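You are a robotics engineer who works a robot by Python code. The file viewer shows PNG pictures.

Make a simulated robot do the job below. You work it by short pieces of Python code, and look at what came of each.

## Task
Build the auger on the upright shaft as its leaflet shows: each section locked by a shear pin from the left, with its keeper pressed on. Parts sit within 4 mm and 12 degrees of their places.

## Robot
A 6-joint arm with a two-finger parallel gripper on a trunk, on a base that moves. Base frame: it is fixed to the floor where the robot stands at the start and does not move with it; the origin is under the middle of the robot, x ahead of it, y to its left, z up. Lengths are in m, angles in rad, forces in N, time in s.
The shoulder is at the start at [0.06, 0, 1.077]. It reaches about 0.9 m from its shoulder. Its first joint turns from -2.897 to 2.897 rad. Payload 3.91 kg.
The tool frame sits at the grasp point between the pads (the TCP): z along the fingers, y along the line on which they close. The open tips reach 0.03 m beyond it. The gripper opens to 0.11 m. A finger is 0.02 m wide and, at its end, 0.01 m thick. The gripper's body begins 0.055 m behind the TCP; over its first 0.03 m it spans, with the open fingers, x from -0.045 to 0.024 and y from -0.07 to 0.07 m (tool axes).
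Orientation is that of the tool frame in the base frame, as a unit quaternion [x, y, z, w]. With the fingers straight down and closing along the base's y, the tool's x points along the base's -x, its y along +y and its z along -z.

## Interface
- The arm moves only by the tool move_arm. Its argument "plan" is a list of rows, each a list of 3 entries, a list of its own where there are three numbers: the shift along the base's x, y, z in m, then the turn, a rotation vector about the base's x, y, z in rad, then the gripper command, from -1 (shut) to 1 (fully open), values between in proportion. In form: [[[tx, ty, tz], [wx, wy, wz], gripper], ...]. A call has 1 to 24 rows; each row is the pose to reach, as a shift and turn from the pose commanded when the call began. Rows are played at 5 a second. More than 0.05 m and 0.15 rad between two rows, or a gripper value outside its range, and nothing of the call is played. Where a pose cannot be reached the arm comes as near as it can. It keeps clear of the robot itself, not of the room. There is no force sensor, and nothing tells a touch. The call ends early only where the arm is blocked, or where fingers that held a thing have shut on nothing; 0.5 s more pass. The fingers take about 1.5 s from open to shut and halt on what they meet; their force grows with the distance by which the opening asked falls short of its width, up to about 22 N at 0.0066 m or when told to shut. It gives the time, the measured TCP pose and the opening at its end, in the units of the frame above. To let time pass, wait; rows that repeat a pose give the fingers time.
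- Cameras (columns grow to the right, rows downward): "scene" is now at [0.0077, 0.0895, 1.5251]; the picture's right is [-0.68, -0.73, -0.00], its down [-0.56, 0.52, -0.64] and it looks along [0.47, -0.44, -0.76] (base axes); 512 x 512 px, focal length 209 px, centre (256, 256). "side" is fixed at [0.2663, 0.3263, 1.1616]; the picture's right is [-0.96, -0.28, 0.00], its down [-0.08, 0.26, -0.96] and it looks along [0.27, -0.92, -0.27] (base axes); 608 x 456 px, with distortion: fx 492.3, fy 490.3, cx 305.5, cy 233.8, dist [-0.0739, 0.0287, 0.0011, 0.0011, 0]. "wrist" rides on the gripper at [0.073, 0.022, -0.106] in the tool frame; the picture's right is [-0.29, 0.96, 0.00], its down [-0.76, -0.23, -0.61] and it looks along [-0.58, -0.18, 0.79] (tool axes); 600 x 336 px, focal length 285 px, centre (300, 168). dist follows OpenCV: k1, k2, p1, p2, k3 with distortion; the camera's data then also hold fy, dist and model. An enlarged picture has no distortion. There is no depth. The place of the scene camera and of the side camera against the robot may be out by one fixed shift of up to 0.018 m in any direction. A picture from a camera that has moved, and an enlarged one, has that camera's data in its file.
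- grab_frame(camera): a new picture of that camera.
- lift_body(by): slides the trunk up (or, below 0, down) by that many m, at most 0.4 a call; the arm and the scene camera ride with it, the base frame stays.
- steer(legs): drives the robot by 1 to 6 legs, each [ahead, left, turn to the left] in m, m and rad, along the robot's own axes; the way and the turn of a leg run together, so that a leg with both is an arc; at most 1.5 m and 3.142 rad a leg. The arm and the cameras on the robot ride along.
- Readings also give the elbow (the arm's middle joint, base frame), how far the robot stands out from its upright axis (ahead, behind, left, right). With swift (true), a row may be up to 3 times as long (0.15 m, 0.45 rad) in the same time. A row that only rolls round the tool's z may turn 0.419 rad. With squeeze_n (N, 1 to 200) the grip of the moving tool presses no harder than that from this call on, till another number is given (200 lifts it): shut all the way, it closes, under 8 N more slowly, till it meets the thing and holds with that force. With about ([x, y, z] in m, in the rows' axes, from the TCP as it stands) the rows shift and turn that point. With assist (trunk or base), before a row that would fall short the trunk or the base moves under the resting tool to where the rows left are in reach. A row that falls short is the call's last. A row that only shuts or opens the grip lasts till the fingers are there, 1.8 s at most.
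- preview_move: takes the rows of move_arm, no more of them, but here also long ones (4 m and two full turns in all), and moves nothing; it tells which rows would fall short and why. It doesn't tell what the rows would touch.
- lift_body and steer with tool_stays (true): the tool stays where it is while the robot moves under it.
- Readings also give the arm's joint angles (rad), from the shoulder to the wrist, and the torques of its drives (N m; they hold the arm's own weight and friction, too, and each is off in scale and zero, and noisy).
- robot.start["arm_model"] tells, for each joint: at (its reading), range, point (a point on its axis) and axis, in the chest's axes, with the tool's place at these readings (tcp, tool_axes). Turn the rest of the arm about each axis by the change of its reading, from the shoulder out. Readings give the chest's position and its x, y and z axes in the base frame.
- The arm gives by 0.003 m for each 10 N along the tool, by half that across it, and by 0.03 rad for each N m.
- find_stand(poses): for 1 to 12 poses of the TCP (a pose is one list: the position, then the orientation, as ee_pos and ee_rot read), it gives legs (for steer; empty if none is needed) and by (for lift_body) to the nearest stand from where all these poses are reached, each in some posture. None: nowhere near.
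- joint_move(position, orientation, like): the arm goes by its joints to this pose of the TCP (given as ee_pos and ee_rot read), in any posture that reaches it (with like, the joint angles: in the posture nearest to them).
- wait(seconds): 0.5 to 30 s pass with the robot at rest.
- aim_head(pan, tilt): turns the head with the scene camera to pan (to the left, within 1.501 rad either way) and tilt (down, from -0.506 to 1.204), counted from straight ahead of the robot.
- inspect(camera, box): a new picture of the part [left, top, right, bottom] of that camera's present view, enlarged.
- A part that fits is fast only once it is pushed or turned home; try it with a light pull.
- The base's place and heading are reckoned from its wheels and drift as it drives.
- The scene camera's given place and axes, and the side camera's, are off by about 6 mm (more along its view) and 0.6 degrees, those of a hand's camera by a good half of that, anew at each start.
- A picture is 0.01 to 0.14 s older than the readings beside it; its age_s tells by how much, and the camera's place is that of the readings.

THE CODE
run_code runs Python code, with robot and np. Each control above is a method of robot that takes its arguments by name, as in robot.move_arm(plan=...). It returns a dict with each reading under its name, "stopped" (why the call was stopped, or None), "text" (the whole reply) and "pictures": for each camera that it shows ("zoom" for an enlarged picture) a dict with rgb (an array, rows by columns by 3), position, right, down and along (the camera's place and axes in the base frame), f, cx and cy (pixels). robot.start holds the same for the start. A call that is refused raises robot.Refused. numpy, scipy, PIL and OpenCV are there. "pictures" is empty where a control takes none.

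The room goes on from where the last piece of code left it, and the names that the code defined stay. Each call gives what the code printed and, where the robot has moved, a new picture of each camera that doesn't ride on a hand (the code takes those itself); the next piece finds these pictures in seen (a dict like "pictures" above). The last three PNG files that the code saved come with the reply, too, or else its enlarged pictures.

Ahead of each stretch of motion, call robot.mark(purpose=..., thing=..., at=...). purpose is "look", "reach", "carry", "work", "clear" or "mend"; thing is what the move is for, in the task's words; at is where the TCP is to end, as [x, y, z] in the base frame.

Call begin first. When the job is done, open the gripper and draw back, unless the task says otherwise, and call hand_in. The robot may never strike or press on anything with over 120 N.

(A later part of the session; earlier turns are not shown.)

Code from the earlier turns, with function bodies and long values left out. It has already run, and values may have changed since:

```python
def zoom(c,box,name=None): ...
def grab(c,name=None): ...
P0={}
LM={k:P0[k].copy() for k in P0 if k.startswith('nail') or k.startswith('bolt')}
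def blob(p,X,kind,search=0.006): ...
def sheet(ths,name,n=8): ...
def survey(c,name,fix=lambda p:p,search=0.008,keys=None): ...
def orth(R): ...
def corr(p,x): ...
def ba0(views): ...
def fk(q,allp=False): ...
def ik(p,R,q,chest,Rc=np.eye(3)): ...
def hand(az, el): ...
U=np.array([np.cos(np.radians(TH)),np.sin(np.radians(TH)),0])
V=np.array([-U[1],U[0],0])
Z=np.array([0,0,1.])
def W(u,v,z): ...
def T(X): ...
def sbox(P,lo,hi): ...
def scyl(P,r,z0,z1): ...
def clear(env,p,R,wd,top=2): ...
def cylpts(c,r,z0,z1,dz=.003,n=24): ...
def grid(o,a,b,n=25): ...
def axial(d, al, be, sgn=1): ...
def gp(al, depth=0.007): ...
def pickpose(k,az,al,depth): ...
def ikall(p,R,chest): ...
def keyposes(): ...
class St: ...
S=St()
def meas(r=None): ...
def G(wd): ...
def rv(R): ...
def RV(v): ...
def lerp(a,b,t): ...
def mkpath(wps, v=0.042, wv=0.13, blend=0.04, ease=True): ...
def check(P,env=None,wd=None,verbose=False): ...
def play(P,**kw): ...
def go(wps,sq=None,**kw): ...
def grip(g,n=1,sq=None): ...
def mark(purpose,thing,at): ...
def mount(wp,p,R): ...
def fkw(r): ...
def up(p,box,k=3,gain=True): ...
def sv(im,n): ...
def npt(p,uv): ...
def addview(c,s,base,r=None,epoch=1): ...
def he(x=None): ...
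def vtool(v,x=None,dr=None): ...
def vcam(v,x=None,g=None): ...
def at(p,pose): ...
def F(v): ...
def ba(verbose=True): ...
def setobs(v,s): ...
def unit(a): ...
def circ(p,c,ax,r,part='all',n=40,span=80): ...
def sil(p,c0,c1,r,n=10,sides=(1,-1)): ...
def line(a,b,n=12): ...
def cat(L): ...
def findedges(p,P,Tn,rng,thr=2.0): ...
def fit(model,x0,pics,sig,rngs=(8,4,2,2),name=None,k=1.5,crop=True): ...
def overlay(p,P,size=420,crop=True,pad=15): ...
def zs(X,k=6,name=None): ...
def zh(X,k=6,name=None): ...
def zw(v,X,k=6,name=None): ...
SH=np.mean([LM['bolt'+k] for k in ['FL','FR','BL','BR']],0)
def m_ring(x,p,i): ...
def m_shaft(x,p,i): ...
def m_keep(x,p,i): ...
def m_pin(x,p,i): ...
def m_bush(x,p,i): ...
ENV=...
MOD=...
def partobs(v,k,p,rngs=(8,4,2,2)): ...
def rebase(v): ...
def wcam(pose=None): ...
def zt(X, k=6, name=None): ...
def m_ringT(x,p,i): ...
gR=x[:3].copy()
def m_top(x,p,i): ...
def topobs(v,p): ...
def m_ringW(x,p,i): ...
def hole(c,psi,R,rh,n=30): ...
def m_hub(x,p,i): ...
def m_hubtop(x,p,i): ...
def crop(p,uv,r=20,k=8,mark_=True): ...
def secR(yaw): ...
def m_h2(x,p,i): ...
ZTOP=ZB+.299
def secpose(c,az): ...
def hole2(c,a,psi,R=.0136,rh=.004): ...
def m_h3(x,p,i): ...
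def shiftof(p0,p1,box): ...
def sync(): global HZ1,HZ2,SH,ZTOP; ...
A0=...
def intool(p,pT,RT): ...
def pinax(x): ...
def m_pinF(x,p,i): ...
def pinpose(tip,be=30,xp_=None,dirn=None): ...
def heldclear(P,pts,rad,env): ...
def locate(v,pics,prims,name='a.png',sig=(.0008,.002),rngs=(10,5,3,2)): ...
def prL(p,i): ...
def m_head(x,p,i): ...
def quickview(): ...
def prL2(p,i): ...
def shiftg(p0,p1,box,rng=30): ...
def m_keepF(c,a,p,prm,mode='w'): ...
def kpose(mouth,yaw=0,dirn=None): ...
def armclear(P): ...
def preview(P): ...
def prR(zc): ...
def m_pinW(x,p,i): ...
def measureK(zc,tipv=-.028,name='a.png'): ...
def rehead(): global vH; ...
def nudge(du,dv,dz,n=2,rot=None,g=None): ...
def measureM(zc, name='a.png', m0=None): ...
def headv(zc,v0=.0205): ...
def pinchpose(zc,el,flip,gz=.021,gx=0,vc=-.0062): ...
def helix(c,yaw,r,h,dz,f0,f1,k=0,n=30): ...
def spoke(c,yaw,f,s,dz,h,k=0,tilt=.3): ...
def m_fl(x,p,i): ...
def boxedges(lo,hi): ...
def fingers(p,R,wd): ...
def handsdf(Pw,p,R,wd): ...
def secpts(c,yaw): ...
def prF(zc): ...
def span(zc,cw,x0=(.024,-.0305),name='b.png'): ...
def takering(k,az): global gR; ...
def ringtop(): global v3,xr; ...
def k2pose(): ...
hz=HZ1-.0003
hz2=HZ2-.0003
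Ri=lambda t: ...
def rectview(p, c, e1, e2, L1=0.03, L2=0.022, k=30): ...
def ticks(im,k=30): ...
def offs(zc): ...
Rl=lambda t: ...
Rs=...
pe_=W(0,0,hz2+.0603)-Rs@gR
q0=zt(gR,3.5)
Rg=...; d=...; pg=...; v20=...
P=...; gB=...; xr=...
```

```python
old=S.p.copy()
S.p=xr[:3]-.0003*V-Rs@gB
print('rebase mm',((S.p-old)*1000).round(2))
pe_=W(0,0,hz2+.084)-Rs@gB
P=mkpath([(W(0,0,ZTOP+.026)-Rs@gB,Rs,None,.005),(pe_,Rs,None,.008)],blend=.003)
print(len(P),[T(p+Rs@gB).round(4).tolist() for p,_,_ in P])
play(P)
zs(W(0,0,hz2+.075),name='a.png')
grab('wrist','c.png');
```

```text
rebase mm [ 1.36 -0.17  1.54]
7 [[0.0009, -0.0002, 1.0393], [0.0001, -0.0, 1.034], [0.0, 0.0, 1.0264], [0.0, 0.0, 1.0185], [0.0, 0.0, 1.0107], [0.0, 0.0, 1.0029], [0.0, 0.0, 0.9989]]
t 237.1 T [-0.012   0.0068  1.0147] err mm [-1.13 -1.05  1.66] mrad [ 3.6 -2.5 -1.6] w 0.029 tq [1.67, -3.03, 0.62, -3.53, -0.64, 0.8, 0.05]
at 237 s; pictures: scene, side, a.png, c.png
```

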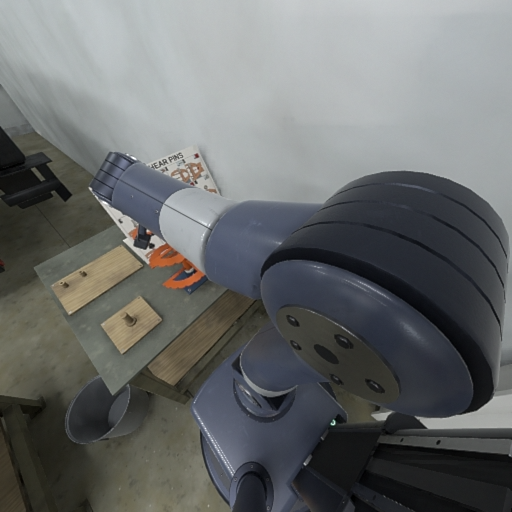

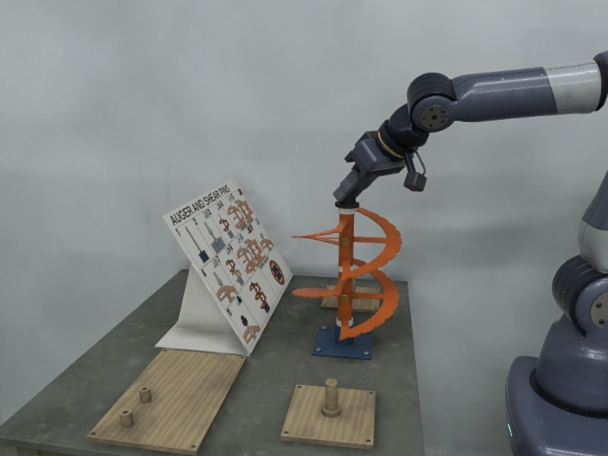

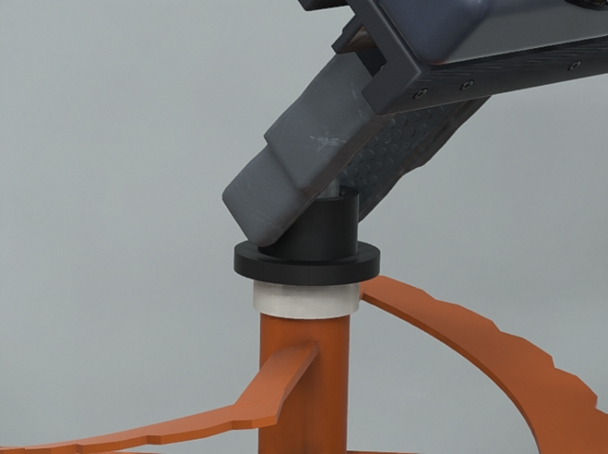

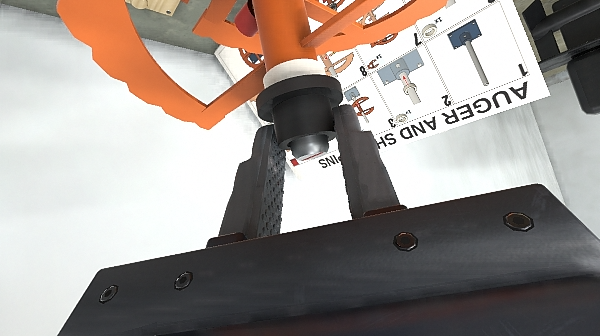

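```python
from PIL import Image
c=zs(W(0,0,hz2+.062),k=14,name='a.png')
mp,mR=meas(); print(T(mp+mR@gB))
```

```text
[-0.0012 -0.0009  1.0006]
at 237 s; pictures: a.png
```

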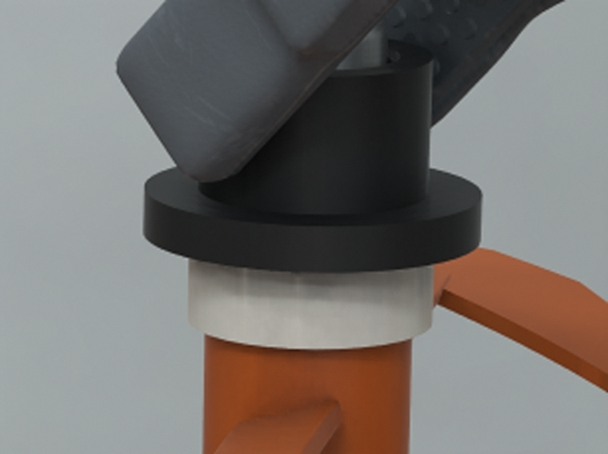

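```python
nudge(0.3,0.3,-3.0,n=2)
c=zs(W(0,0,hz2+.062),k=14,name='a.png')
mp,mR=meas(); print(T(mp+mR@gB))
```

```text
t 237.7 T [-0.012   0.007   1.0143] err mm [-1.38 -1.19  4.26] mrad [ 0.5 -2.6 -5.3] w 0.029 tq [0.84, -0.74, 1.29, -1.14, -0.09, 0.79, 0.2]
[-0.0012 -0.0008  1.0002]
at 238 s; pictures: scene, side, a.png
```

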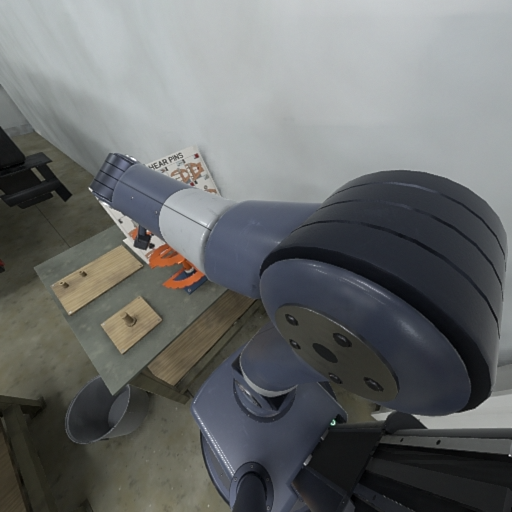

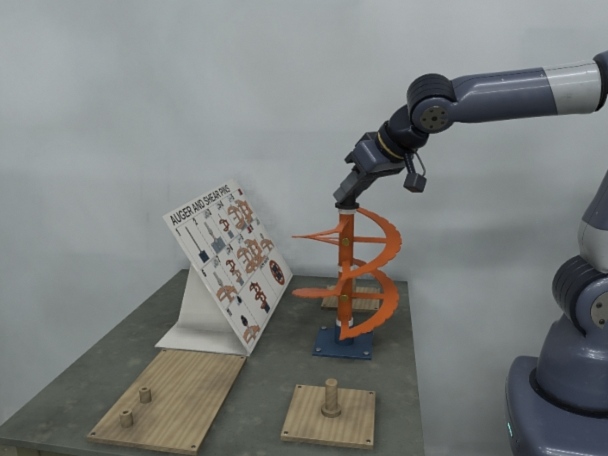

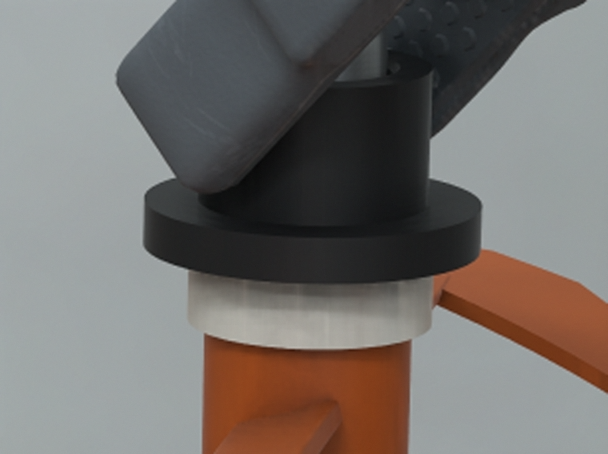

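```python
p0=S.p.copy(); g0=S.g
S.g=G(.046); S.p=p0+.002*Z
zt_=Rs[:,2]; print(T(p0), (zt_@U,zt_@V,zt_[2]))
pend=p0-.07*zt_+.07*Z
print(T(pend))
P=mkpath([(S.p+.035*Z-.015*zt_,Rs,G(.06),.025),(pend,Rs,1.0,.035)],blend=.02)
S.g=g0; S.p=p0
P=[(p0+.002*Z,Rs,-1.0),(p0+.002*Z,Rs,G(.046))]+P
print(len(P))
print(check(P,ENV))
print(preview(P))
print(armclear(P))
```

```text
[-0.0105  0.008   1.01  ] (np.float64(0.5769049709193154), np.float64(-0.4088773098725142), np.float64(-0.7071067811865475))
[-0.0509  0.0366  1.1295]
8
rows 8 ikerr 0.0 max dq [0.03 0.03 0.06 0.02 0.08 0.04] margin [2.62 1.29 0.9  2.28 0.77 2.12] end [-0.25 -0.17  1.49 -0.53  1.23  0.76] [(-4.8, 'shaft', 'tip', 0), (11.1, 'ringT', 'tip', 1), (15.1, 'shaft', 'tip', 2)]
True
every row is in reach
True
[(151, 'shaft', 0), (151, 'shaft', 1), (161, 'shaft', 2)]
at 238 s; pictures: scene, side
```

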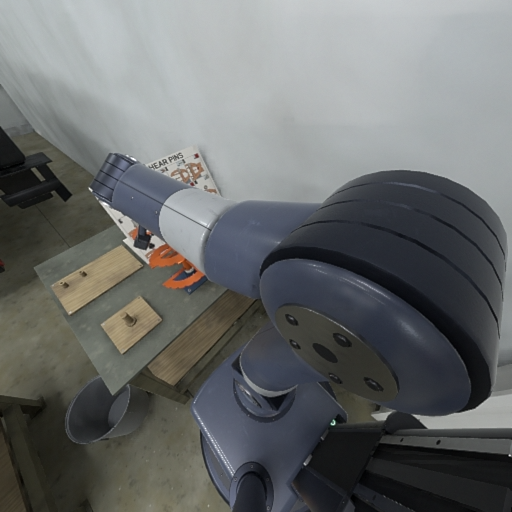

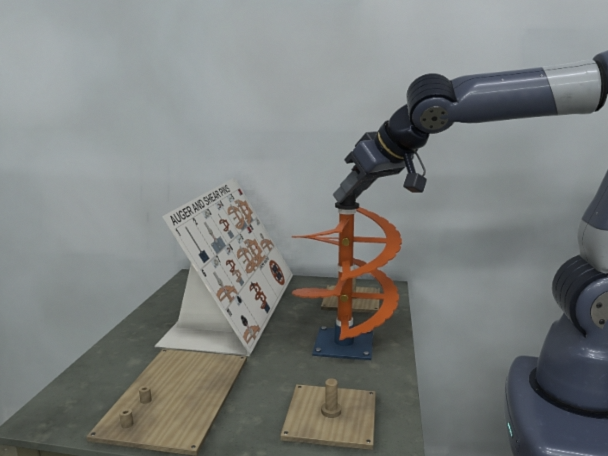

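```python
S.g=G(.046); S.p=p0+.002*Z
pend=W(-.05,.10,1.14)
P=mkpath([(S.p+.04*Z-.015*zt_,Rs,G(.06),.025),(pend,Rs,1.0,.038)],blend=.02)
S.g=g0; S.p=p0
P=[(p0+.002*Z,Rs,-1.0),(p0+.002*Z,Rs,G(.046))]+P
print(check(P,ENV))
if preview(P):
    mark('clear','bushing',pend)
    play(P)
    zs(W(0,0,hz2+.065),k=9,name='a.png')
    zs(W(0,0,(hz+hz2)/2+.01),k=2.5,name='b.png')
    grab('wrist','c.png')
```

```text
rows 9 ikerr 0.0 max dq [0.1  0.02 0.06 0.03 0.1  0.05] margin [2.37 1.34 0.9  2.22 0.62 2.04] end [-0.49 -0.12  1.42 -0.64  1.38  0.96] [(-4.8, 'shaft', 'tip', 0), (11.1, 'ringT', 'tip', 1), (14.7, 'shaft', 'tip', 2)]
True
every row is in reach
t 240.1 T [-0.0518  0.0988  1.1401] err mm [-1.66 -1.39  0.1 ] mrad [ 2.2 -0.3 -2.5] w 0.1101 tq [0.61, -2.68, 0.82, -4.14, -0.65, -0.67, 0.09]
at 240 s; pictures: scene, side, a.png, b.png, c.png
```

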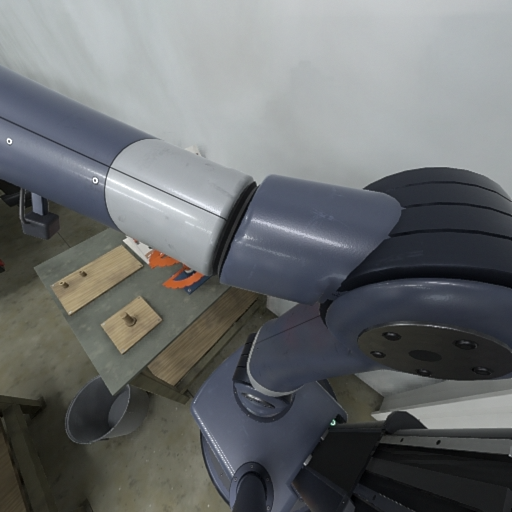

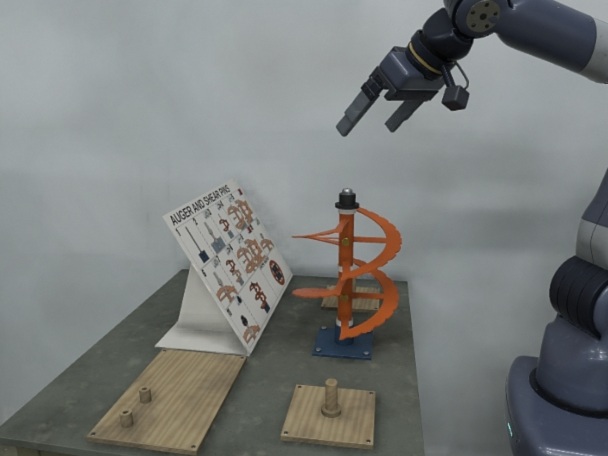

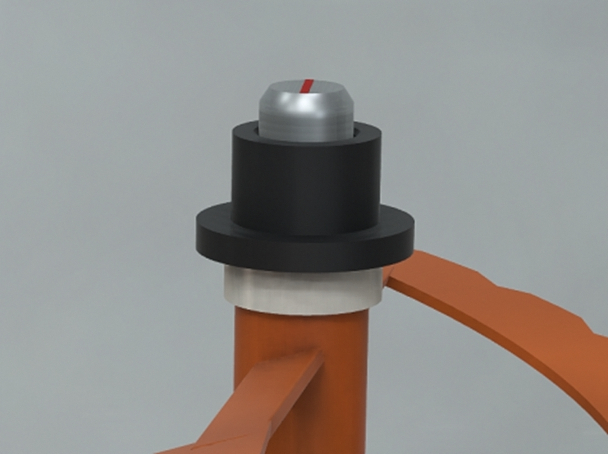

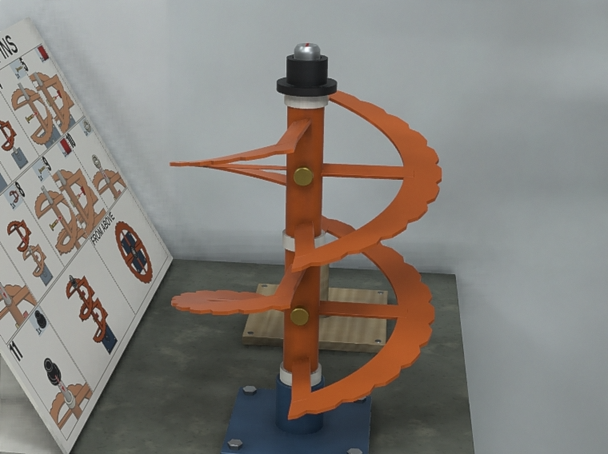

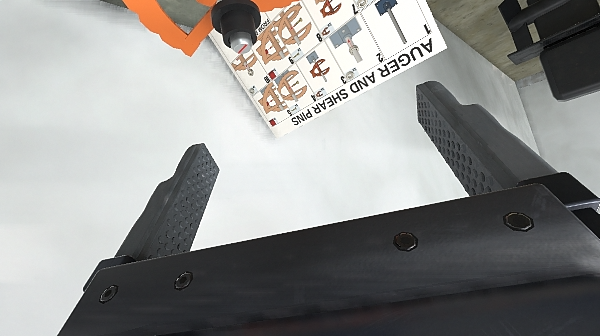

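```python
a=zs(W(0,0.02,hz),k=7); b=zs(W(0,0.02,hz2),k=7)
def rgb(x):
    return x['rgb'] if isinstance(x,dict) else x.rgb
Image.fromarray(np.hstack([rgb(a),rgb(b)])).save('a.png')
l=zoom('side',[215,240,305,350]); t=zoom('side',[280,265,410,365])
h=min(l['rgb'].shape[0],t['rgb'].shape[0])
Image.fromarray(np.hstack([l['rgb'][:h],t['rgb'][:h]])).save('b.png')
zoom('scene',[130,230,220,320],'c.png');
```

```text
at 240 s; pictures: a.png, b.png, c.png
```

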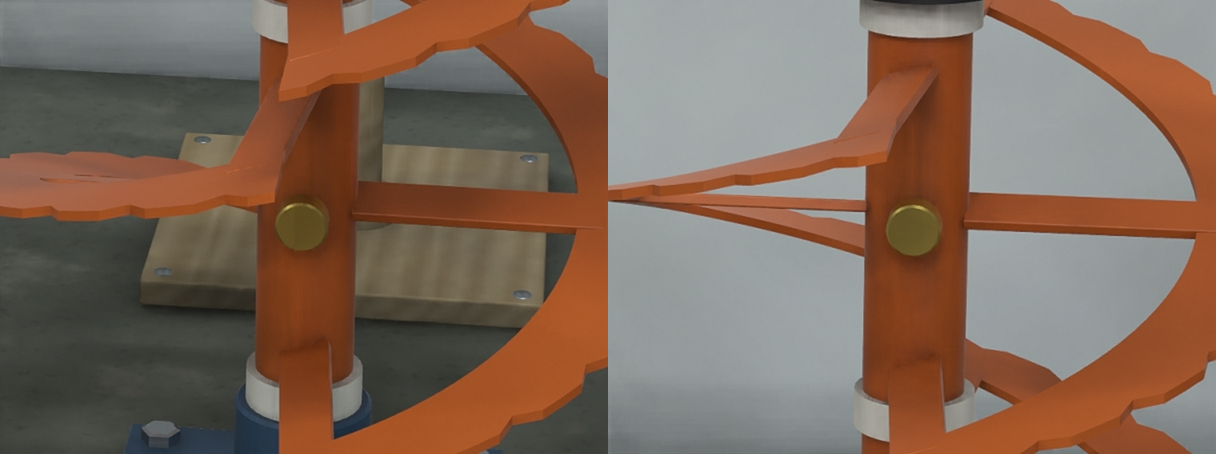

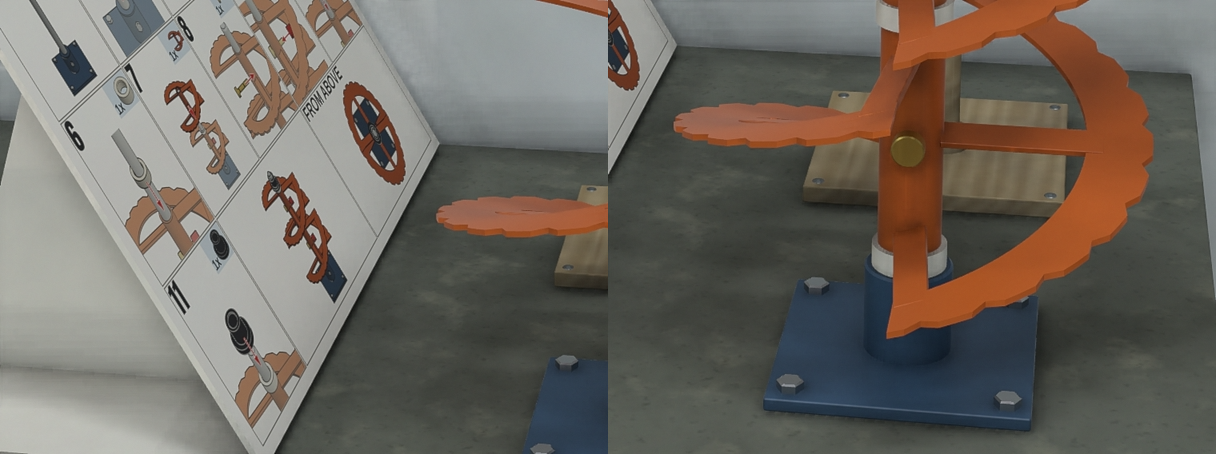

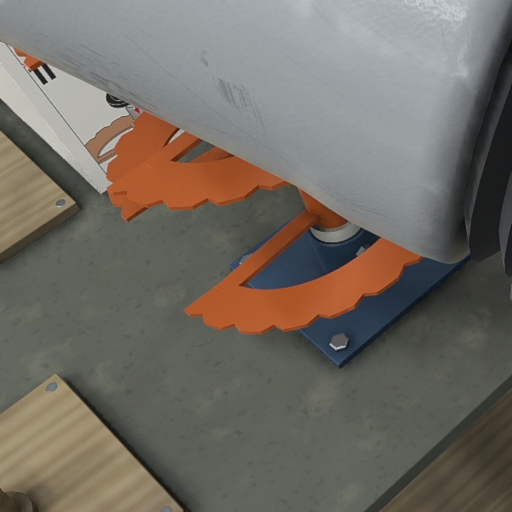

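Request:
hand_in()

```text
Handed in.
```

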